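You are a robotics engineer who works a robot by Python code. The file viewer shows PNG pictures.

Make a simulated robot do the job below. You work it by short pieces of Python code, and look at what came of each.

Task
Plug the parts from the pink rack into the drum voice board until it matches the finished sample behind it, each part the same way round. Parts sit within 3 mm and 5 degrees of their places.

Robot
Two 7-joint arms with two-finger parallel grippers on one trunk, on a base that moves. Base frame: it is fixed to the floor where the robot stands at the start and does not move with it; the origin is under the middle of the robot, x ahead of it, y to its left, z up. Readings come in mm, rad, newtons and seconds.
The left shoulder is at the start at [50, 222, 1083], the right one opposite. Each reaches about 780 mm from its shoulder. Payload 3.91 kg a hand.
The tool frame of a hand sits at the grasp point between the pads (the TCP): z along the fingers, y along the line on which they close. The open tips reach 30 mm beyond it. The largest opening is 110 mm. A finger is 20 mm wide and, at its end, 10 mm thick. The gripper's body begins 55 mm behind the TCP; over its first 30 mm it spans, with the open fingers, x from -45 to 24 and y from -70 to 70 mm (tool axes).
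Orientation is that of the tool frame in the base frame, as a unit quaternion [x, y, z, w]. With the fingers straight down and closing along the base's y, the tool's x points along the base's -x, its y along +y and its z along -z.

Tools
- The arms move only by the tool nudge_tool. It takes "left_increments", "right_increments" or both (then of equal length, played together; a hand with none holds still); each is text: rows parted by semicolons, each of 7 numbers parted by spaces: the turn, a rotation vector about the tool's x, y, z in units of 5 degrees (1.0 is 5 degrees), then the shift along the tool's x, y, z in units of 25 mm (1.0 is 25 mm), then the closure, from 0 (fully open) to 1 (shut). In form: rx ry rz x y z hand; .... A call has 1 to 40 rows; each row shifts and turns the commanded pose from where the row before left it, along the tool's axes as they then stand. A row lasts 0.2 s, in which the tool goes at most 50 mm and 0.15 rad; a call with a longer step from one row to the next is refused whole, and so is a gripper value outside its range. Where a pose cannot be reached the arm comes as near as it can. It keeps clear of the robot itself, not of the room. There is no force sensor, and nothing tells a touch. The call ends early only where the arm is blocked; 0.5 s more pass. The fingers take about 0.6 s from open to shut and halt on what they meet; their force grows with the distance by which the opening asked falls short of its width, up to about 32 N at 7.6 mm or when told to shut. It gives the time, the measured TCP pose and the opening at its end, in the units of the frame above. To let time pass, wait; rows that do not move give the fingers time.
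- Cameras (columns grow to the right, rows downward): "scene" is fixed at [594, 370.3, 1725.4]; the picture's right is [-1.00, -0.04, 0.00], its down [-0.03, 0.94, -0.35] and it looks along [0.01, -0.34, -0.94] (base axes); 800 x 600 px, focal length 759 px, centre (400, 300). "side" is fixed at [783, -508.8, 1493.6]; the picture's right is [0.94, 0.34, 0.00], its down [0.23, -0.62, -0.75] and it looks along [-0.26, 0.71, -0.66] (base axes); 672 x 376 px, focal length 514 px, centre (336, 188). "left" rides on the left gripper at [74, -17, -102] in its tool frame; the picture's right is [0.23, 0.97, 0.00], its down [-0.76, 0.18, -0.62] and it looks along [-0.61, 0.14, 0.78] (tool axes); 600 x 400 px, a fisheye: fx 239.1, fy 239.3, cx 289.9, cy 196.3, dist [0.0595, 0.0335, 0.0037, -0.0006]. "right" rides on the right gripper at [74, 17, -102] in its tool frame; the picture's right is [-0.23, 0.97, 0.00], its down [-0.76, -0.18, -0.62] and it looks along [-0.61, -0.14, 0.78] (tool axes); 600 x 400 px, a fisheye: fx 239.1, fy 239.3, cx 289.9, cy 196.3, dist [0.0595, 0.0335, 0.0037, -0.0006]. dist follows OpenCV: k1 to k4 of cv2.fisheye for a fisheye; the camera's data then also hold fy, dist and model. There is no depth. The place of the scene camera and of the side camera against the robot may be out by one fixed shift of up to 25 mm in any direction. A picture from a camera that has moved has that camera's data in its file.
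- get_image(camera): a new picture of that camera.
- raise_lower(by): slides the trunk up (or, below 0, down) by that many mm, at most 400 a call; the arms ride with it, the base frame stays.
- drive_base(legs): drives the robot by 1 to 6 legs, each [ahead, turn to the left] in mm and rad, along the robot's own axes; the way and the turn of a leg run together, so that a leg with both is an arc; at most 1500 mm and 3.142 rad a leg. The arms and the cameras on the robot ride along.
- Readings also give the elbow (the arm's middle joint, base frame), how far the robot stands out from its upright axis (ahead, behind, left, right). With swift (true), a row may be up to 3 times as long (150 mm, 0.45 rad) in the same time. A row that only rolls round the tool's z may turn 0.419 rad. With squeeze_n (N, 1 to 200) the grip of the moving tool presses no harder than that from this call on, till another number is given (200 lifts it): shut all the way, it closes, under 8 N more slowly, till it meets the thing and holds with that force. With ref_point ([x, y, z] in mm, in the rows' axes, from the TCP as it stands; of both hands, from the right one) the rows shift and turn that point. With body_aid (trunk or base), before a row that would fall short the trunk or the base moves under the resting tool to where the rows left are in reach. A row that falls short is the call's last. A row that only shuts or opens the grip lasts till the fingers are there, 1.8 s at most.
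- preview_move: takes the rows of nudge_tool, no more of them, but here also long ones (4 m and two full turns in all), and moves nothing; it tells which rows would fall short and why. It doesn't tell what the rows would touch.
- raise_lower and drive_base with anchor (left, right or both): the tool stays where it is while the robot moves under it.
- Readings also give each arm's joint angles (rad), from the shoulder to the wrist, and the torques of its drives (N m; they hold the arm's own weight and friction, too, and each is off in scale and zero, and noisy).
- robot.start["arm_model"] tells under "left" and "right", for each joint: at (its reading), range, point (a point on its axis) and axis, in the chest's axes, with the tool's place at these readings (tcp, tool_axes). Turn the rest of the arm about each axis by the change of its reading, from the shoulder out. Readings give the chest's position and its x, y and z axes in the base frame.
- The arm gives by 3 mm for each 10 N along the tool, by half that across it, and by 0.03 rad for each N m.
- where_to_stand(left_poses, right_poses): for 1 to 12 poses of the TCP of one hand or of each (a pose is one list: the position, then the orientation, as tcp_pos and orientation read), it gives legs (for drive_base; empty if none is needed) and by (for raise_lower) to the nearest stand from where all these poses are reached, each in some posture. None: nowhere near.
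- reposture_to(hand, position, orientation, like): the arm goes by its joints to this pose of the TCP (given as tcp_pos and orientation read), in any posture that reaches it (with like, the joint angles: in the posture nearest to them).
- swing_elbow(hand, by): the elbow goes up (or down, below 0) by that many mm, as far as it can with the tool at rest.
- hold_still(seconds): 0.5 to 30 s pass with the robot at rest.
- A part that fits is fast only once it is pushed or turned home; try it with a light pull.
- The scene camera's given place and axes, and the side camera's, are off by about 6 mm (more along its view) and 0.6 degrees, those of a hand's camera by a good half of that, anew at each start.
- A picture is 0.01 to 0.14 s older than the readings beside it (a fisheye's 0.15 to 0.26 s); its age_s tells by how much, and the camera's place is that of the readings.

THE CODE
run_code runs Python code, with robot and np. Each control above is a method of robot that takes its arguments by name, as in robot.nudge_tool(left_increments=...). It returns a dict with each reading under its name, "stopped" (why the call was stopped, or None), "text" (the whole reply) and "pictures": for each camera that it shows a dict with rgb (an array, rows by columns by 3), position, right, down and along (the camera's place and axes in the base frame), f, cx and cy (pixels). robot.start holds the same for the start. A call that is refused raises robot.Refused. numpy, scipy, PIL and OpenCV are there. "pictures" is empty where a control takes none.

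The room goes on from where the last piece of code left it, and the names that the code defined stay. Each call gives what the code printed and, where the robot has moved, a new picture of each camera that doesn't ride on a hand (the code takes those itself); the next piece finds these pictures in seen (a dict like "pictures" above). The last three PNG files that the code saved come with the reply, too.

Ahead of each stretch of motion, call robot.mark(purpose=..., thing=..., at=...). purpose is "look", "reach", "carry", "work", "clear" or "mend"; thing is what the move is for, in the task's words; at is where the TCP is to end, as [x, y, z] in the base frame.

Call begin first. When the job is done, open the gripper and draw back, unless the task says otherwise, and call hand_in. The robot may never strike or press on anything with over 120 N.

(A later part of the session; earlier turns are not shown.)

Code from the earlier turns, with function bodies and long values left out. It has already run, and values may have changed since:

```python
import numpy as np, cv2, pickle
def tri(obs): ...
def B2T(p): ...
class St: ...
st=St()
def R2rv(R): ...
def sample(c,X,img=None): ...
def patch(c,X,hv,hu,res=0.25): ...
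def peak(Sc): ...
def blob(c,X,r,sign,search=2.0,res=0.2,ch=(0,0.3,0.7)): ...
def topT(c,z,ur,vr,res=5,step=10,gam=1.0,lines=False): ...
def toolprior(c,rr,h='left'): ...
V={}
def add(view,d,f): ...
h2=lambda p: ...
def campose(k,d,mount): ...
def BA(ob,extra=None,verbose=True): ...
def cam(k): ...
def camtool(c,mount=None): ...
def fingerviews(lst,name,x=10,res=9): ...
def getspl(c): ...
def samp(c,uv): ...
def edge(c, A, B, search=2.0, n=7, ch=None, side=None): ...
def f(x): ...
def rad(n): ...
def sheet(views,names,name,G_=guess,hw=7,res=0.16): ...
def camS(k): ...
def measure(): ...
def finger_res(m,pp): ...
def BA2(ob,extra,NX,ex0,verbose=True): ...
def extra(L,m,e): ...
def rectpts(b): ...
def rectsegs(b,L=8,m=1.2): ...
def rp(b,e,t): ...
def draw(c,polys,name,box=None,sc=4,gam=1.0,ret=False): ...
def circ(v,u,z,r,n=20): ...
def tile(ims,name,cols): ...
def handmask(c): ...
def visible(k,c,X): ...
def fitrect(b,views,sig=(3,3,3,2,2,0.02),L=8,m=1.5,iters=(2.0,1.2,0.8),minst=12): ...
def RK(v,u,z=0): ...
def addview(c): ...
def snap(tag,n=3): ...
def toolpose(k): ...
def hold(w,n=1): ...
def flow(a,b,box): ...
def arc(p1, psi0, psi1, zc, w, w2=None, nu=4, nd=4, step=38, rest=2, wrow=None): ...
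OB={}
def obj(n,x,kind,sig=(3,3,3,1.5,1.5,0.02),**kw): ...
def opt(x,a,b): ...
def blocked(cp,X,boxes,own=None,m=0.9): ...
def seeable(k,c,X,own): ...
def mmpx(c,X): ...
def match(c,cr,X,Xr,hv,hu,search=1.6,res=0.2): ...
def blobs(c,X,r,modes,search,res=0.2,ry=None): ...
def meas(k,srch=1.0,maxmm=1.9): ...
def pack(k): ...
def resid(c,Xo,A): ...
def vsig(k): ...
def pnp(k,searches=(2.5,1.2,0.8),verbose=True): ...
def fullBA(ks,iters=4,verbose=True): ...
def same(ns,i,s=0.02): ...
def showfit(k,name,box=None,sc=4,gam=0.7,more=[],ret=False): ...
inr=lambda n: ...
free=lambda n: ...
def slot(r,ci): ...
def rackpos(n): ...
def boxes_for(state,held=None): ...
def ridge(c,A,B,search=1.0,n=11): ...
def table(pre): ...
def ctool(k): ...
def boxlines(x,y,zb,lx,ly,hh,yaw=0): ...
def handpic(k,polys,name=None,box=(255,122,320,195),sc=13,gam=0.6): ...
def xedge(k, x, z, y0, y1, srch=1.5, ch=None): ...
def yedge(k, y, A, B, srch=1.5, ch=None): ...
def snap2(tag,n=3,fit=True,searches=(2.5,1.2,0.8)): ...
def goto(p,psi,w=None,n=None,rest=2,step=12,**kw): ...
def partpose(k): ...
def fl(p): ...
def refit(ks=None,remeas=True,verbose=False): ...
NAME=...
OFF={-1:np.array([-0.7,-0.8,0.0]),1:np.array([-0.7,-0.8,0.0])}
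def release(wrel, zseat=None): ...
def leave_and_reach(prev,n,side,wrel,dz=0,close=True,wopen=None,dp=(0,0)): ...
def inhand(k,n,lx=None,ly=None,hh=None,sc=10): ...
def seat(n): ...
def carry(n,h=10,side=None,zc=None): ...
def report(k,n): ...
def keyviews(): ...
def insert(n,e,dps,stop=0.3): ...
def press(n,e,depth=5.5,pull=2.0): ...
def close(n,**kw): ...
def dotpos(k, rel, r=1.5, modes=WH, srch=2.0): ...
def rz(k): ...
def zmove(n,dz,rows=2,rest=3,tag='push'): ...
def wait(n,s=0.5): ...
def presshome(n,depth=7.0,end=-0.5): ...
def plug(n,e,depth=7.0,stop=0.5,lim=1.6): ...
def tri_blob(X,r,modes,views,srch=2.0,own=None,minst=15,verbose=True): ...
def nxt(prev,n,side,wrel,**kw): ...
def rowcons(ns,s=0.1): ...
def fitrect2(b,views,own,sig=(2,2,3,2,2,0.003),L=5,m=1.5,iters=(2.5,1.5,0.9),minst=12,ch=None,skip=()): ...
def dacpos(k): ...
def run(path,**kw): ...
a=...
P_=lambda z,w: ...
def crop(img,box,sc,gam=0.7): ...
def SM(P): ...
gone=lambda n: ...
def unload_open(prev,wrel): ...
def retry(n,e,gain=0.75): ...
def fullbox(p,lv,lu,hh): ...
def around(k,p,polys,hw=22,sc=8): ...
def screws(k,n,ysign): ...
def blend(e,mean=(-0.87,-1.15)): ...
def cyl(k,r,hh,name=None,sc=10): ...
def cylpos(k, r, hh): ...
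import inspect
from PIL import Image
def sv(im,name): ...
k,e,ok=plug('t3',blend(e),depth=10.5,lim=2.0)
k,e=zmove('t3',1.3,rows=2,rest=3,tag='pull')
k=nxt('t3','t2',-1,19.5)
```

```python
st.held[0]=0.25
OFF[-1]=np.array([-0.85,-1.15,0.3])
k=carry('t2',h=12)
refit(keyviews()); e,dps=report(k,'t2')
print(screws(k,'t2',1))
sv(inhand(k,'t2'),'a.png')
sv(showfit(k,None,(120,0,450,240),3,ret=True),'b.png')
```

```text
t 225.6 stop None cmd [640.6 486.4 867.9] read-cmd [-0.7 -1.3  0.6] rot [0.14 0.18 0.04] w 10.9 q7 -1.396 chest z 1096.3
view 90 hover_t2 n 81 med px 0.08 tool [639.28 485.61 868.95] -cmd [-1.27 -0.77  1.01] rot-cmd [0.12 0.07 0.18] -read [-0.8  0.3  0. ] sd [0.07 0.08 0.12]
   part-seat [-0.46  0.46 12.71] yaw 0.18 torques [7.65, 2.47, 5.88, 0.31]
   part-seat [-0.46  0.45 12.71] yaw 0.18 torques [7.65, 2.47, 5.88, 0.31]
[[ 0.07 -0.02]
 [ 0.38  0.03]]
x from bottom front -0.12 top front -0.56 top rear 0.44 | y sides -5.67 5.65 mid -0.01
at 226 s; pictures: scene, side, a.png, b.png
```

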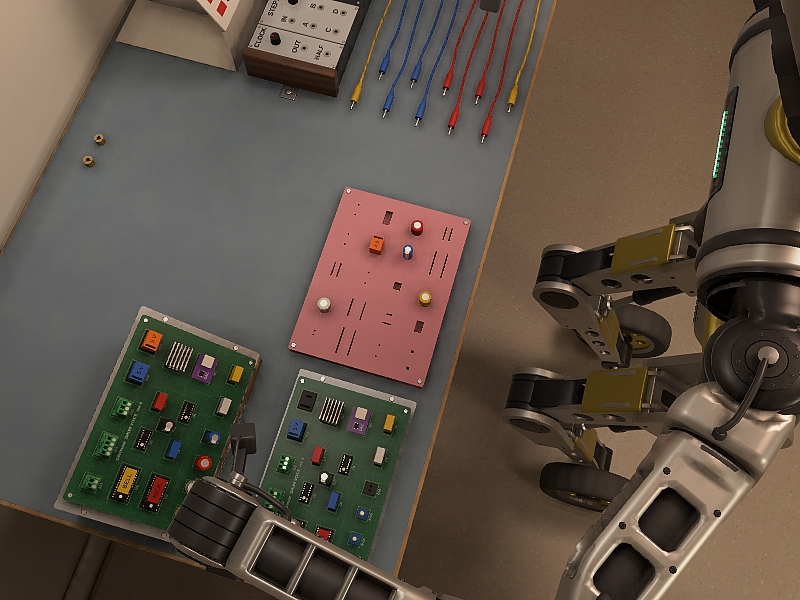

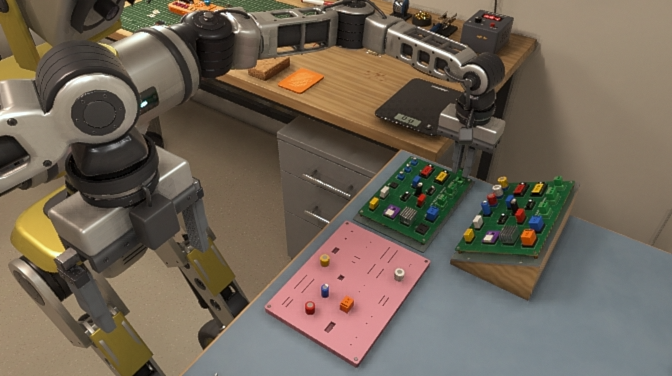

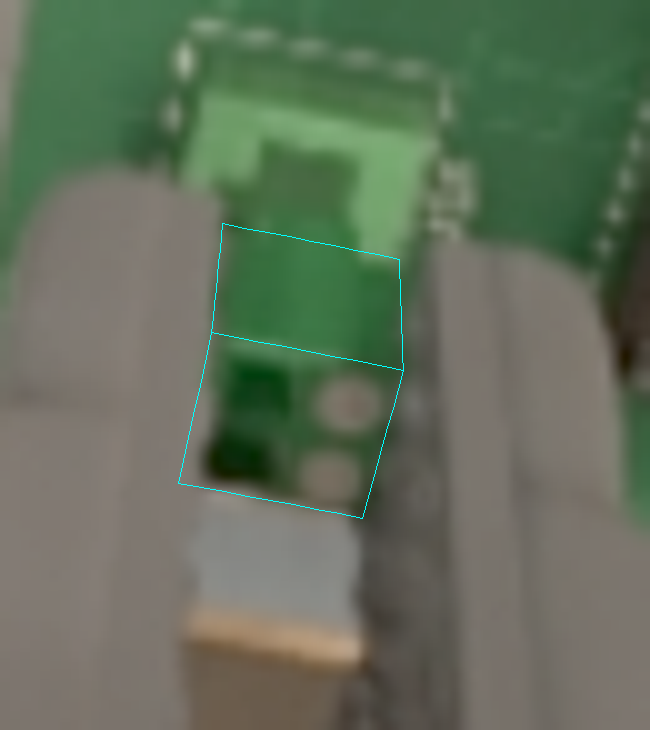

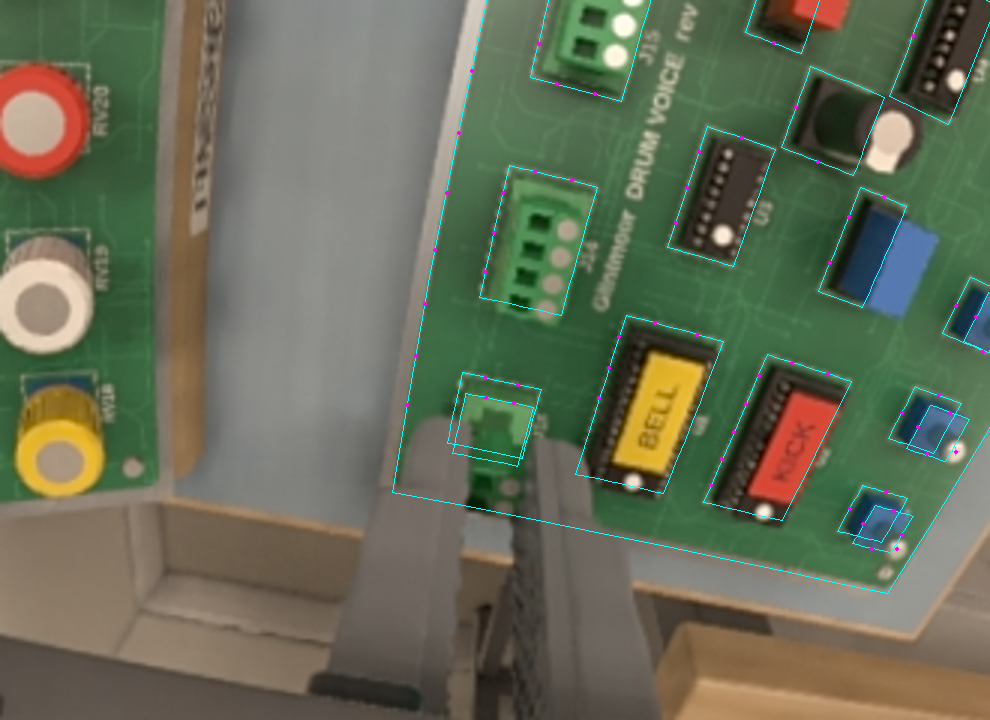

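```python
st.held[0]=0.2
e,dps=report(k,'t2')
k,e,ok=plug('t2',blend(e),depth=10.0,lim=2.0)
print(ok,e,screws(k,'t2',1))
sv(showfit(k,None,(220,90,340,200),8,ret=True),'a.png')
```

```text
part-seat [-0.46  0.5  12.71] yaw 0.18 torques [7.65, 2.47, 5.88, 0.31]
t 227.3 stop None cmd [640.9 486.  856.2] read-cmd [-1.4 -0.6  0. ] rot [ 0.09 -0.07  0.2 ] w 10.9 q7 -1.396 chest z 1096.3
view 91 in_t2 n 77 med px 0.06 tool [639.73 485.14 856.56] -cmd [-1.19 -0.91  0.39] rot-cmd [ 0.05 -0.02  0.19] -read [ 0.2 -0.  -0.1] sd [0.05 0.06 0.12]
   part-seat [-0.03  0.    0.31] yaw 0.2 torques [7.41, 2.62, 5.76, 0.78]
t 228.5 stop None cmd [640.9 486.  846.3] read-cmd [-1.6 -0.6  9.9] rot [ 0.27 -0.21  0.2 ] w 10.9 q7 -1.398 chest z 1096.5
view 92 push_t2 n 77 med px 0.06 tool [639.72 485.33 855.89] -cmd [-1.19 -0.71  9.63] rot-cmd [ 0.14 -0.28  0.27] -read [ 0.1 -1.  -0.1] sd [0.05 0.06 0.11]
   part-seat [ 0.12  0.25 -0.37] yaw 0.28 torques [2.72, 0.87, 1.48, 0.05]
True [ 0.121   0.2514 -0.3654] [[ 0.07 -0.04]
 [ 0.05  0.06]]
at 229 s; pictures: scene, side, a.png
```

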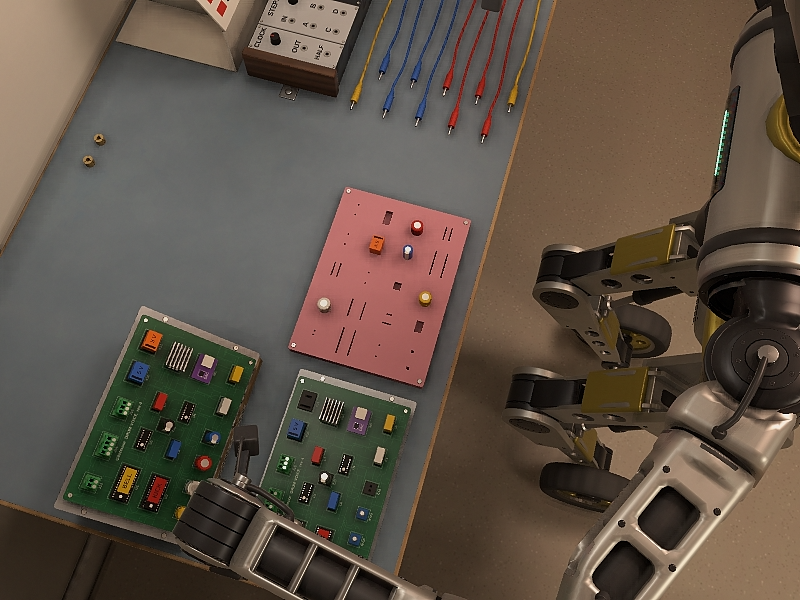

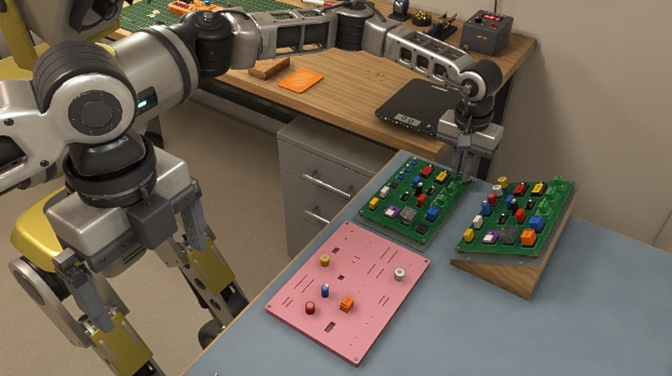

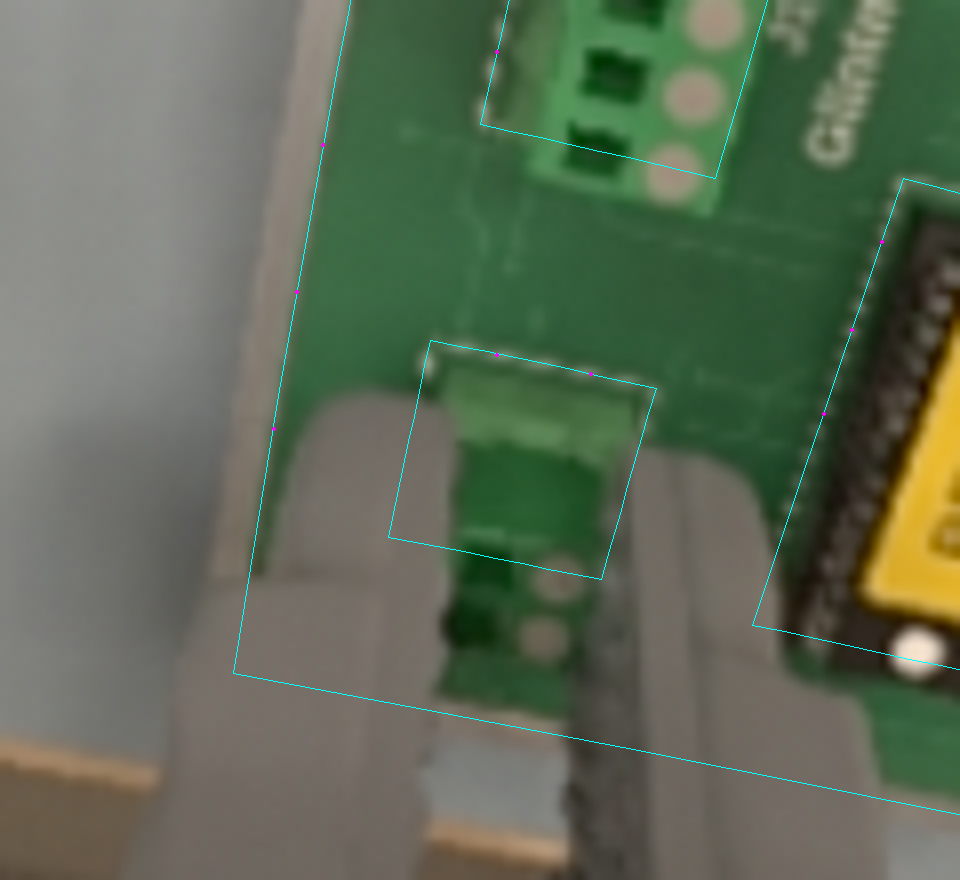

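```python
OFF[-1]=np.array([-0.6,-0.7,0.6])
k=nxt('t2','cblue',-1,19.5)
print(st.held)
cylpos(k,6.25,20)
sv(cyl(k,6.25,20),'a.png')
```

```text
t 229.4 stop None cmd [640.9 486.  854.1] read-cmd [-0.5 -0.3 -0.1] rot [0.21 0.27 0.2 ] w 19.9 q7 -1.398 chest z 1095.8
t 234.7 stop None cmd [578.  101.3 849.9] read-cmd [ 1.2 -0.9 -0.4] rot [ 0.14  0.18 -0.23] w 11.3 q7 -0.246 chest z 1098.1
view 93 grip_cblue n 59 med px 0.06 tool [577.91 100.4  849.55] -cmd [-0.09 -0.91 -0.4 ] rot-cmd [ 0.07  0.15 -0.1 ] -read [-0.3  0.6  0. ] sd [0.06 0.05 0.07]
slot in tool frame [-0.17  0.41 37.  ]
[-0.1703  0.     37.0043]
x from foot -0.65 top front nan top rear -1.21
at 235 s; pictures: scene, side, a.png
```

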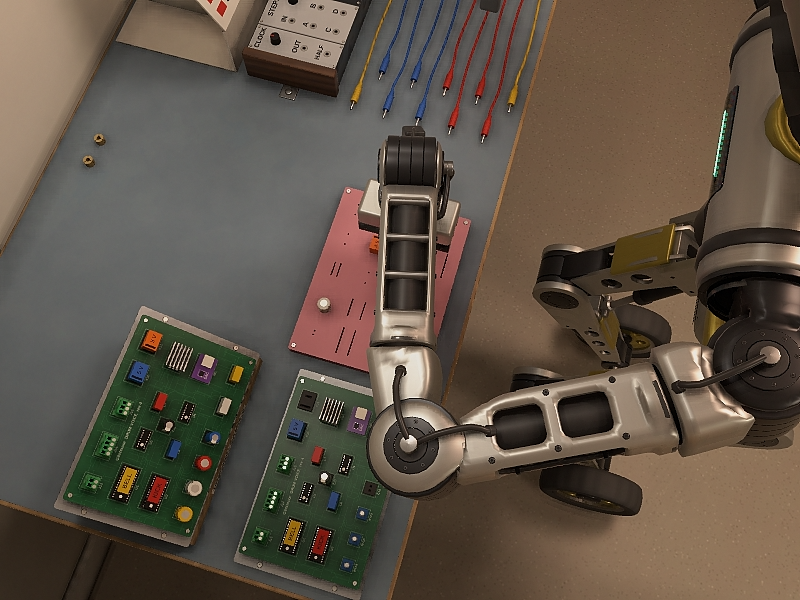

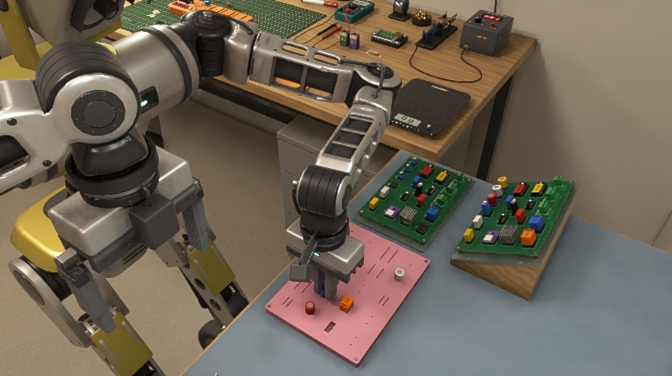

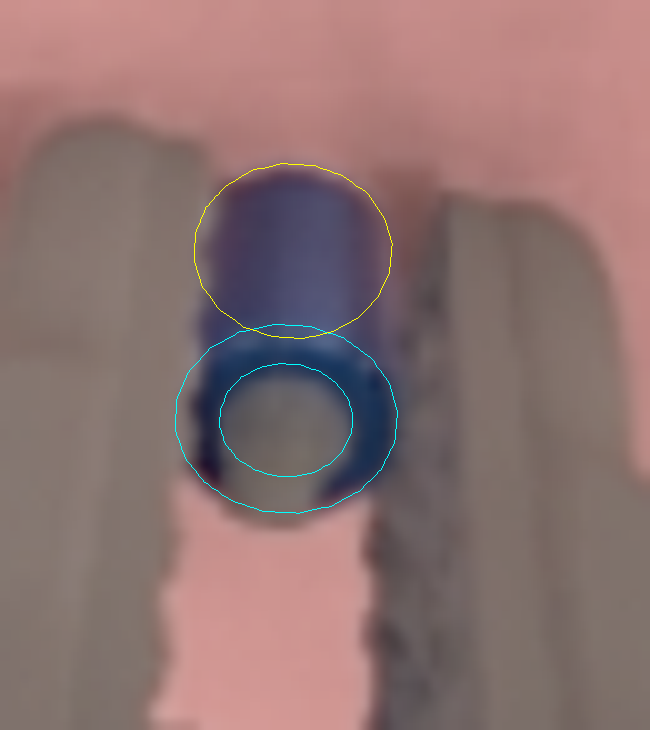

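```python
hb=st.held.copy(); kb=k
st.held=np.array([-0.3,0,36.75])
ims=[]
for kk in (79,80):
    print(V[kk].get('name')); cylpos(kk,6.25,20); ims.append(cyl(kk,6.25,20))
    print(dotpos(kk,np.array([0,0,-20.2]),3.6,[(.7,-.4,.5)],1.4) if True else '')
st.held=hb
ims.append(cyl(kb,6.25,20))
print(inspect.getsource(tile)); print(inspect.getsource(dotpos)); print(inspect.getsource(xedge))
a=[np.array(i) for i in ims]
sv(np.hstack(a),'a.png')
```

```text
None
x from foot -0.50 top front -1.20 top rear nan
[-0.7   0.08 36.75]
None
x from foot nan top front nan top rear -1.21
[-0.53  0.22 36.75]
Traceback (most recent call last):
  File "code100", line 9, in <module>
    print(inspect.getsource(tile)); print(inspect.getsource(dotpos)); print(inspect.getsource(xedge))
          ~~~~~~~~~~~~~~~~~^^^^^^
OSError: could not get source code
at 235 s; pictures: none, as the robot has not moved
```

```python
print(st.held, dotpos(kb,np.array([0,0,-20.2]),3.6,[(.7,-.4,.5)],1.4))
a=[np.array(i) for i in ims]
sv(np.hstack(a),'a.png')
```

```text
[-0.1703  0.     37.0043] [-0.67  0.21 37.  ]
at 235 s; pictures: a.png
```

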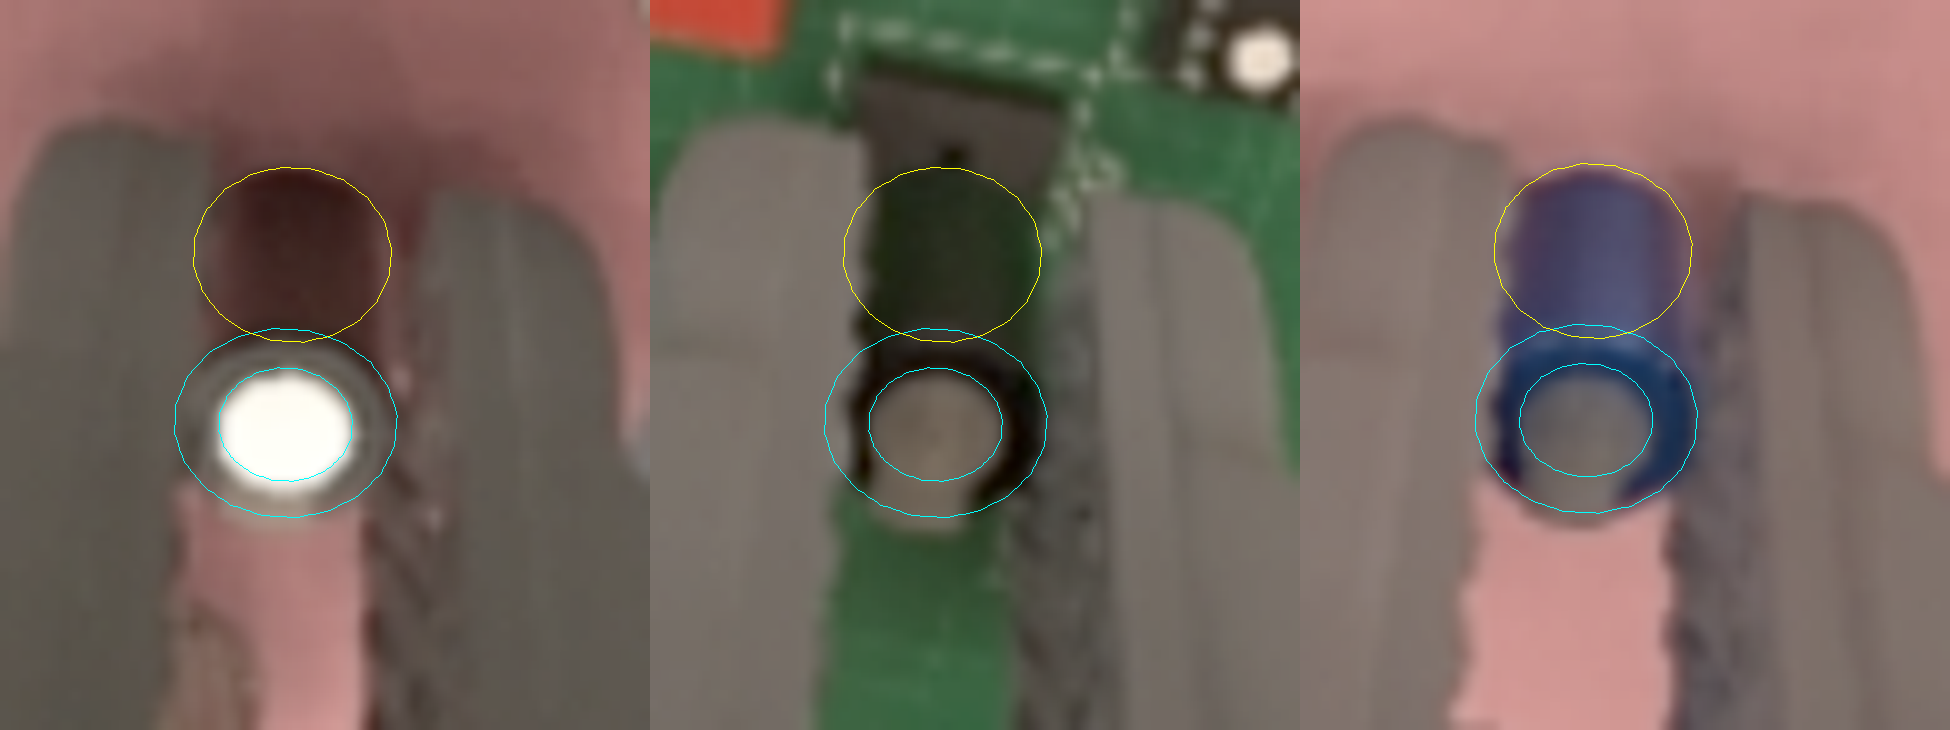

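```python
st.held[0]=-0.3
OFF[-1]=np.array([-0.85,-1.15,0.3])
k=carry('cblue',h=9)
refit(keyviews()); e,dps=report(k,'cblue')
cylpos(k,6.25,20); print(dotpos(k,np.array([0,0,-20.2]),3.6,[(.7,-.4,.5)],1.4))
sv(cyl(k,6.25,20),'a.png')
sv(showfit(k,None,(120,0,450,240),3,ret=True),'b.png')
```

```text
t 239.0 stop None cmd [536.8 399.8 864.7] read-cmd [-1.4  0.1 -0.9] rot [ 0.14  0.18 -0.2 ] w 11.3 q7 -1.002 chest z 1098.1
view 94 hover_cblue n 53 med px 0.09 tool [536.29 399.36 865.13] -cmd [-0.5  -0.49  0.46] rot-cmd [ 0.06  0.21 -0.12] -read [ 0.1 -0.9  0.3] sd [0.07 0.08 0.12]
   part-seat [0.22 0.7  9.17] yaw -0.12 torques [4.93, 2.4, 5.63, 0.27]
   part-seat [0.22 0.7  9.17] yaw -0.11 torques [4.93, 2.4, 5.63, 0.27]
x from foot -0.30 top front nan top rear -1.21
[-0.84  0.25 37.  ]
at 239 s; pictures: scene, side, a.png, b.png
```

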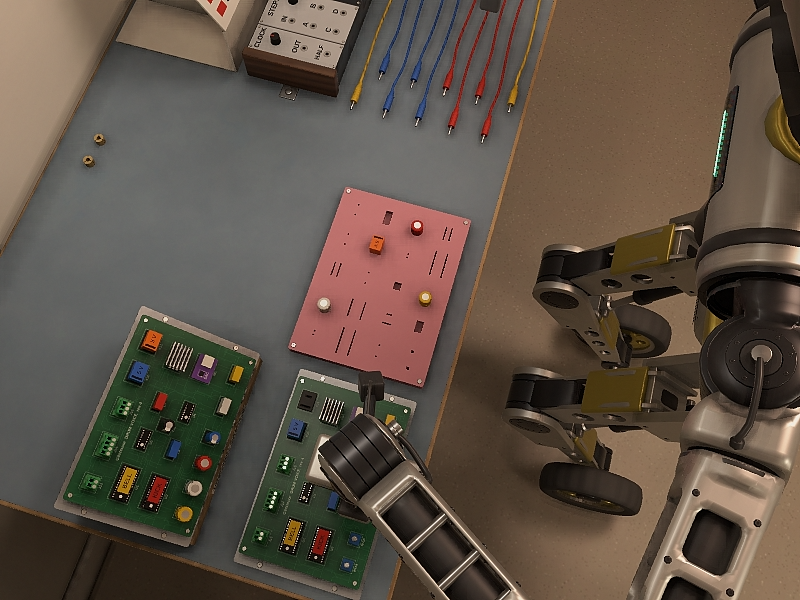

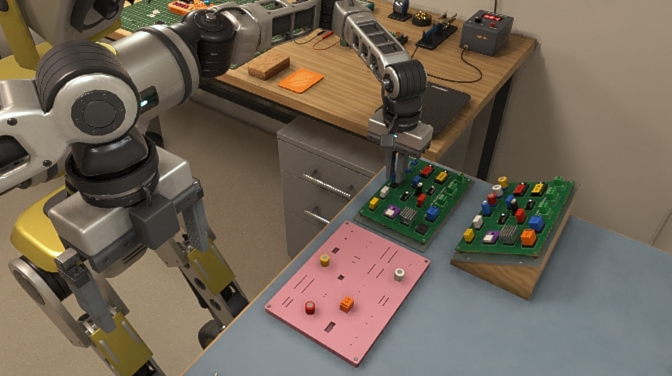

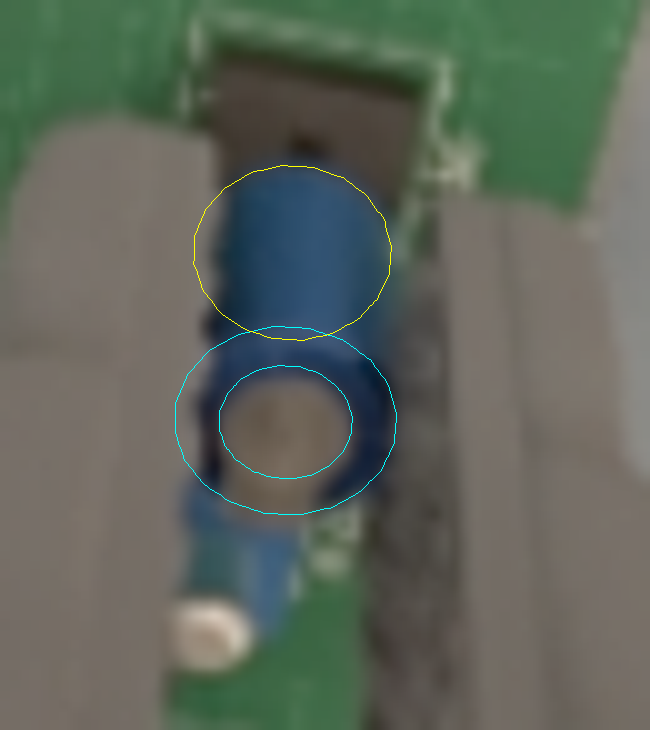

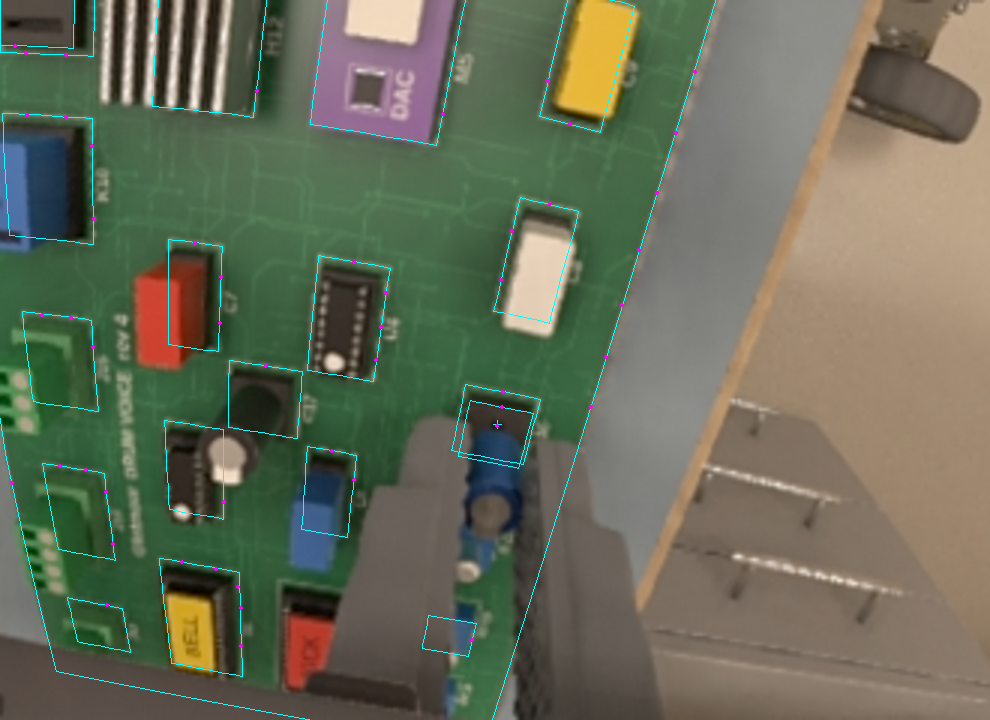

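```python
print(blend(e))
k,e,ok=plug('cblue',blend(e,mean=(-0.7,-1.0)),depth=7.5)
print(ok,e)
sv(showfit(k,None,(220,90,340,200),8,ret=True),'a.png')
```

```text
[0.1071 0.3895 9.0723]
t 240.3 stop None cmd [536.6 399.4 856.1] read-cmd [-0.1  0.1 -1.1] rot [ 0.14  0.18 -0.2 ] w 11.3 q7 -0.998 chest z 1098.1
view 95 in_cblue n 52 med px 0.06 tool [535.81 398.61 856.86] -cmd [-0.82 -0.78  0.76] rot-cmd [ 0.08  0.13 -0.09] -read [-0.3 -0.8  1.3] sd [0.06 0.07 0.11]
   part-seat [-0.21 -0.07  0.89] yaw -0.09 torques [4.41, 2.46, 5.36, 0.56]
t 241.6 stop None cmd [536.6 399.4 848.5] read-cmd [0.  0.1 6.2] rot [ 0.16  0.02 -0.11] w 11.3 q7 -0.998 chest z 1098.2
view 96 push_cblue n 51 med px 0.05 tool [536.01 398.81 855.82] -cmd [-0.62 -0.58  7.36] rot-cmd [ 0.15  0.04 -0.1 ] -read [-0.2 -0.5  0.5] sd [0.06 0.07 0.11]
   part-seat [ 0.05  0.17 -0.14] yaw -0.09 torques [1.85, 1.73, 2.44, 0.13]
True [ 0.0477  0.1744 -0.1416]
at 242 s; pictures: scene, side, a.png
```

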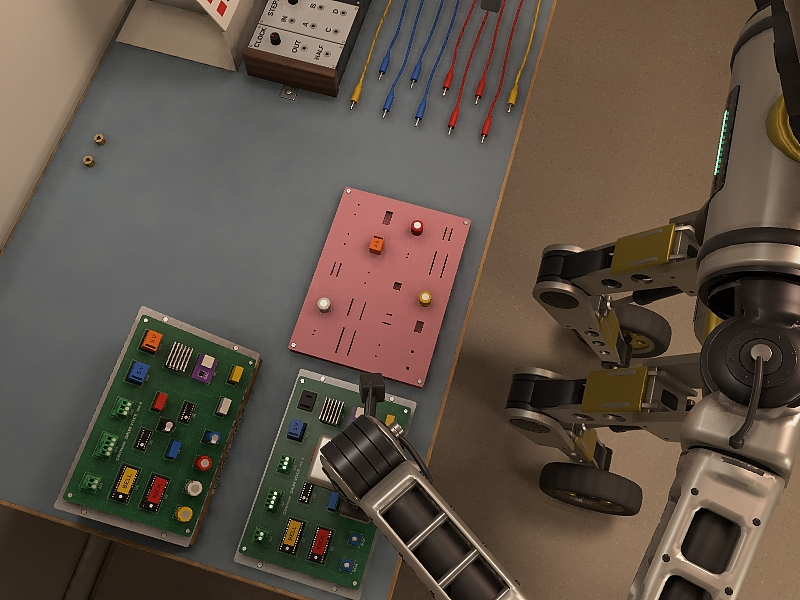

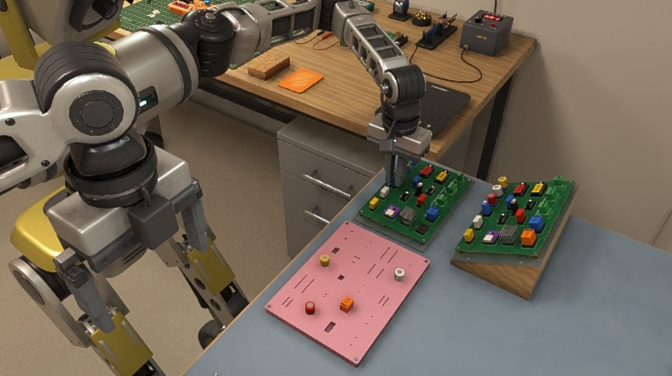

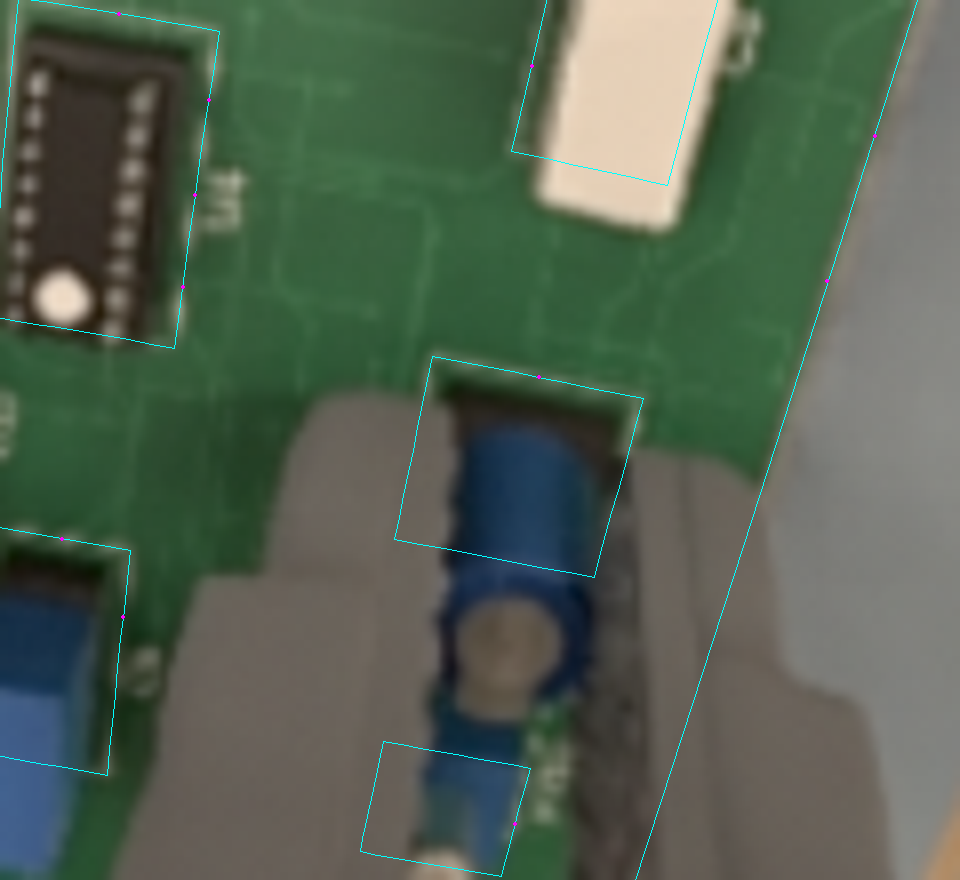

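```python
table('pot_'); table('s_k'); table('d_k'); table('o_k'); table('pcb'); table('Spcb'); table('Ss_k')
print(OB['pot_kr'].keys(), {a:b for a,b in OB['pot_kr'].items() if a not in('x','sd')})
print({a:b for a,b in OB['d_kr'].items() if a not in('sd',)})
from PIL import ImageDraw
def crop(k,box,sc):
    return np.array(Image.fromarray(V[k]['rgb'].astype(np.uint8)).crop(box).resize(((box[2]-box[0])*sc,(box[3]-box[1])*sc),Image.BICUBIC))
sv(np.hstack([crop(90,(40,0,200,220),4),crop(85,(40,60,200,280),4)]),'a.png')
print([(i,V[i]['tag']) for i in V if isinstance(i,int)])
```

```text
pot_kr [535.83 428.85 830.11   0.     0.  ] 0.0 [0.12 0.13 0.17] 76
pot_kw [535.81 457.79 830.11   0.     0.  ] 0.0 [0.13 0.15 0.17] 50
pot_ky [535.77 486.8  830.11   0.     0.  ] 0.0 [0.15 0.17 0.17] 26
s_kick [571.8  474.83 818.96  19.98  37.89] 0.08 [0.13 0.15 0.15] 47
s_ky [535.77 486.8  821.24  12.67  12.19] 0.08 [0.14 0.16 0.16] 49
s_kw [535.81 457.79 821.24  12.67  12.19] 0.08 [0.13 0.15 0.16] 92
s_kr [535.83 428.86 821.24  12.67  12.19] 0.08 [0.12 0.13 0.16] 138
d_kick [619.16 221.37 817.24   0.     0.  ] 0.0 [0.09 0.11 0.15] 12
d_kr [575.79  62.28 828.76   0.     0.  ] 0.0 [0.1  0.11 0.14] 22
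d_ky [538.5  154.85 828.76   0.     0.  ] 0.0 [0.09 0.09 0.14] 24
d_kw [658.5  199.89 828.76   0.     0.  ] 0.0 [0.09 0.1  0.14] 12
o_kick [571.8  474.83 814.05  22.92  40.78] 0.08 [0.13 0.15 0.15] 79
o_ky [535.77 486.81 814.05  15.19  14.74] 0.08 [0.14 0.16 0.15] 29
o_kw [535.81 457.79 814.05  15.04  14.64] 0.08 [0.13 0.15 0.15] 45
o_kr [535.83 428.86 814.05  15.04  14.56] 0.08 [0.12 0.13 0.15] 68
pcb [587.93 401.82 813.95 143.78 217.07] 0.08 [0.1  0.13 0.15] 1523
Spcb [587.94 401.82 813.95 143.99 217.28] 0.08 [0.1  0.13 0.15] 54
Ss_kick [571.79 474.83 818.96  20.92  38.8 ] 0.08 [0.13 0.15 0.15] 14
Ss_ky [535.77 486.8  821.24  13.16  12.34] 0.08 [0.14 0.16 0.16] 3
Ss_kw [535.81 457.79 821.24  13.19  13.1 ] 0.08 [0.13 0.15 0.16] 4
Ss_kr [535.83 428.86 821.24  13.05  12.89] 0.08 [0.12 0.13 0.16] 4
dict_keys(['x', 'x0', 'kind', 'sig', 'r', 'modes', 'when', 'own', 'sg', 'minst', 'sd']) {'x0': array([534.7627, 427.2903, 830.3537,   0.    ,   0.    ,   0.    ]), 'kind': 'blob', 'sig': array([3.  , 3.  , 3.  , 1.5 , 1.5 , 0.02]), 'r': 2.8, 'modes': [(0, 0.3, 0.7)], 'when': <function <lambda>.<locals>.<lambda> at 0x7f83ded37380>, 'own': 's_kr', 'sg': 0.3, 'minst': 15}
{'x': array([575.7942,  62.2818, 828.7646,   0.    ,   0.    ,   0.    ]), 'x0': array([575.8526,  62.1434, 828.6208,   0.    ,   0.    ,   0.    ]), 'kind': 'blob', 'sig': array([3.  , 3.  , 3.  , 1.5 , 1.5 , 0.02]), 'r': 4.5, 'modes': [(0, 0.5, 0.5)], 'when': <function <lambda>.<locals>.<lambda> at 0x7f83dece2840>, 'own': 'kr', 'minst': 15, 'maxmm': 1.7}
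[(0, 'start'), (1, 'way1'), (2, 'hover_brelay'), (3, 'at_brelay'), (4, 'grip_brelay'), (5, 'hover_brelay_socket'), (6, 'pre_brelay'), (7, 'pre2_brelay'), (8, 'in_brelay'), (9, 'in2_brelay'), (10, 'pull_brelay'), (11, 'grip_fwhite'), (12, 'hover_fwhite'), (13, 'in_fwhite'), (14, 'pull_fwhite'), (15, 'at_chipD'), (16, 'grip_chipD'), (17, 'hover_chipD'), (18, 'in_chipD'), (19, 'pull_chipD'), (20, 'grip_fyellow'), (21, 'hover_fyellow'), (22, 'in_fyellow'), (23, 'push_fyellow'), (24, 'pull_fyellow'), (25, 'in_regrip_fwhite'), (26, 'push_fwhite'), (27, 'pull_fwhite'), (28, 'pull_wait_fwhite'), (29, 'push_fwhite'), (30, 'push_top_fyellow'), (31, 'grip_chipA'), (32, 'hover_chipA'), (33, 'in_chipA'), (34, 'push_chipA'), (35, 'pull_chipA'), (36, 'grip_bell'), (37, 'hover_bell'), (38, 'in_bell'), (39, 'push_bell'), (40, 'pull_bell'), (41, 'at_dac'), (42, 'grip_dac'), (43, 'hover_dac'), (44, 'in_dac'), (45, 'push_dac'), (46, 'pull_dac'), (47, 'push_top_dac'), (48, 'in_can'), (49, 'pull_dac'), (50, 'grip_sink'), (51, 'hover_sink'), (52, 'in_sink'), (53, 'push_sink'), (54, 'pull_sink'), (55, 'grip_kick'), (56, 'hover_kick'), (57, 'in_kick'), (58, 'push_kick'), (59, 'pull_kick'), (60, 'grip_fred'), (61, 'hover_fred'), (62, 'in_fred'), (63, 'push_fred'), (64, 'pull_fred'), (65, 'push_fred'), (66, 'pull_fred'), (67, 'push_fred'), (68, 'grip_fblue'), (69, 'hover_fblue'), (70, 'in_fblue'), (71, 'in_fblue'), (72, 'push_fblue'), (73, 'grip_t4'), (74, 'hover_t4'), (75, 'in_t4'), (76, 'push_t4'), (77, 'pull_t4'), (78, 'pull_wait_t4'), (79, 'grip_cblack'), (80, 'hover_cblack'), (81, 'in_cblack'), (82, 'in_cblack'), (83, 'push_cblack'), (84, 'grip_t3'), (85, 'hover_t3'), (86, 'in_t3'), (87, 'push_t3'), (88, 'pull_t3'), (89, 'grip_t2'), (90, 'hover_t2'), (91, 'in_t2'), (92, 'push_t2'), (93, 'grip_cblue'),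 (94, 'hover_cblue'), (95, 'in_cblue'), (96, 'push_cblue')]
at 242 s; pictures: a.png
```

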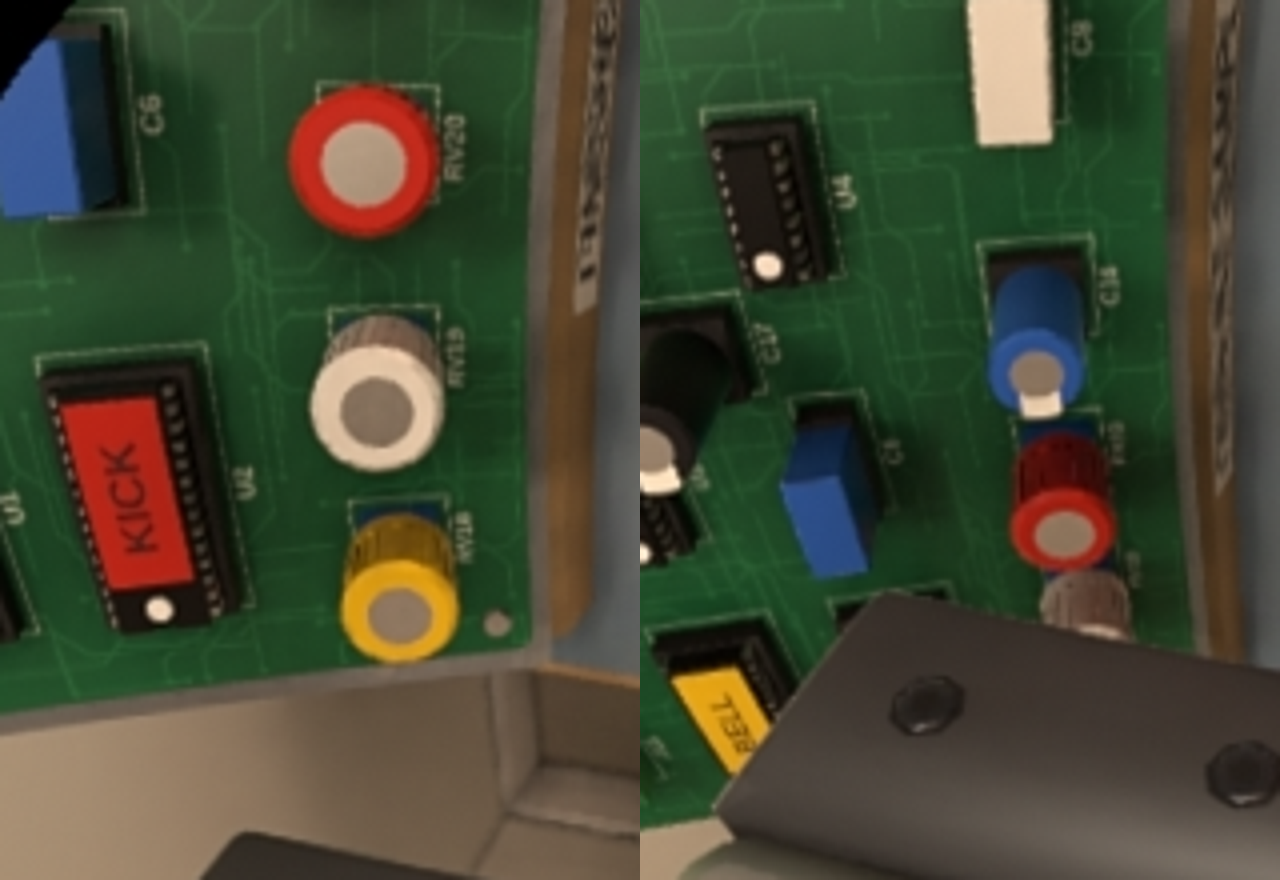

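```python
def px90(x,y): return np.array([40+x/4-0.5,y/4-0.5])
def px85(x,y): return np.array([40+(x-640)/4-0.5,60+y/4-0.5])
c90,c85=camS(90),camS(85)
pts={'redcap':((363,164),(1064,533)),'RV20tr':((438,85),(1099,408)),'C6tr':((127,9),(864,391)),'U2tr':((205,343),(950,582)),'RV19tr':((445,309),(1123,545))}
P={}
for a,(p,q) in pts.items():
    X,er=tri([(c90,px90(*p)),(c85,px85(*q))]); P[a]=X; print(a,X.round(2),np.round(er,2))
A=np.array([P[a] for a in ('RV20tr','C6tr','U2tr')]); nrm=np.cross(A[1]-A[0],A[2]-A[0]); nrm/=np.linalg.norm(nrm); nrm*=np.sign(nrm[2])
print(nrm,(P['redcap']-A[0])@nrm)
```

```text
redcap [719.86 429.38 860.  ] [[-0.  0.]
 [ 0. -0.]]
RV20tr [723.62 421.62 836.91] [[-0.2 -0. ]
 [ 0.2 -0. ]]
C6tr [755.88 413.42 854.53] [[-0.3  0. ]
 [ 0.2 -0. ]]
U2tr [751.6  454.65 851.81] [[ 0. -0.]
 [-0.  0.]]
RV19tr [722.28 451.06 837.18] [[-0.1  0. ]
 [ 0.  -0. ]]
[-0.4776  0.0084  0.8785] 22.138217075118533
at 242 s; pictures: none, as the robot has not moved
```

```python
OFF[-1]=np.array([-0.6,-0.8,0.4])
k=nxt('cblue','ky',-1,20.5)
print(st.held)
print(dotpos(k,np.array([0,0,-16.25]),4.5,[(0,.5,.5)],1.6))
cylpos(k,8,16)
sv(cyl(k,8,16),'a.png')
```

```text
t 242.5 stop None cmd [536.6 399.4 854. ] read-cmd [-0.8 -1.4  1.1] rot [ 0.    0.   -0.11] w 20.5 q7 -0.995 chest z 1090.2
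t 246.9 stop None cmd [539.1 155.7 846.1] read-cmd [ 0.6 -0.4 -0.9] rot [ 0.    0.   -0.14] w 14.6 q7 -0.243 chest z 1089.6
view 97 grip_ky n 48 med px 0.04 tool [538.98 156.   846.79] -cmd [-0.12  0.35  0.65] rot-cmd [-0.02 -0.05 -0.05] -read [-0.3  0.7  0.8] sd [0.06 0.08 0.1 ]
slot in tool frame [ 1.13  0.51 34.26]
[ 1.133  0.    34.255]
[ 0.29  0.17 34.26]
x from foot 0.23 top front 0.88 top rear 1.36
at 247 s; pictures: scene, side, a.png
```

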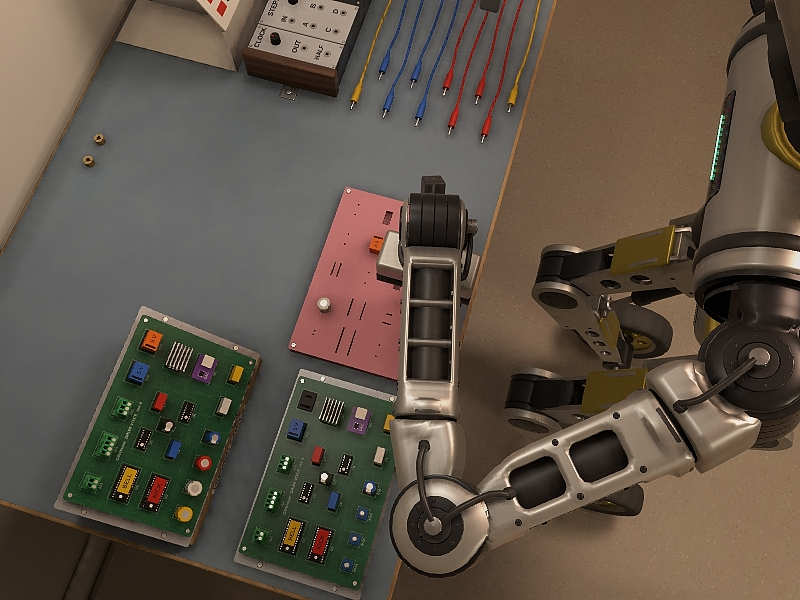

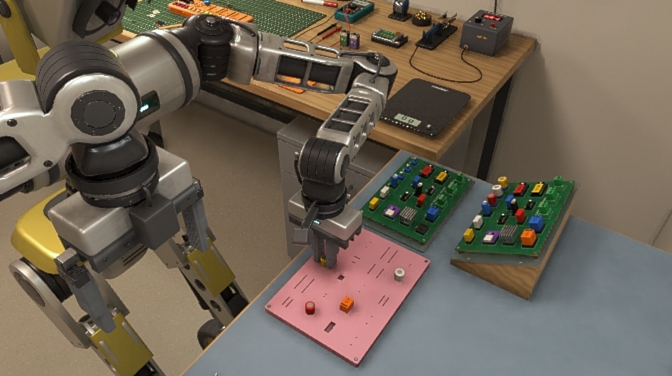

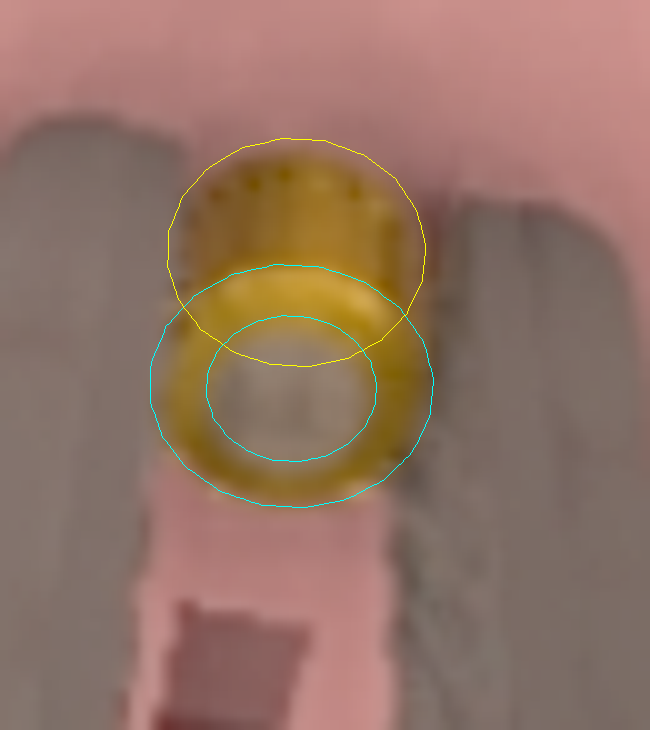

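```python
st.held[0]=1.0
OFF[-1]=np.array([-0.85,-1.0,0.4])
k=carry('ky',h=14)
refit(keyviews()); e,dps=report(k,'ky')
print(dotpos(k,np.array([0,0,-16.25]),4.5,[(0,.5,.5)],1.6))
cylpos(k,8,16)
sv(cyl(k,8,16),'a.png')
sv(showfit(k,None,(120,0,450,240),3,ret=True),'b.png')
print(robot.get_image(camera='scene')['text'][:10])
```

```text
t 251.4 stop None cmd [536.6 488.8 869.1] read-cmd [-0.9  0.3 -0.2] rot [ 0.    0.   -0.11] w 14.6 q7 -1.316 chest z 1089.6
view 98 hover_ky n 54 med px 0.07 tool [535.73 488.13 869.63] -cmd [-0.89 -0.67  0.54] rot-cmd [-0.04 -0.02 -0.05] -read [-0.  -0.7  0.1] sd [0.07 0.08 0.13]
   part-seat [-0.03  0.3  14.14] yaw -0.05 torques [4.08, 3.9, 5.97, -0.31]
   part-seat [ 0.    0.3  14.18] yaw -0.05 torques [4.08, 3.9, 5.97, -0.31]
[ 0.28  0.85 34.26]
x from foot 0.47 top front 0.87 top rear 1.39
taken
at 251 s; pictures: scene, side, a.png, b.png
```

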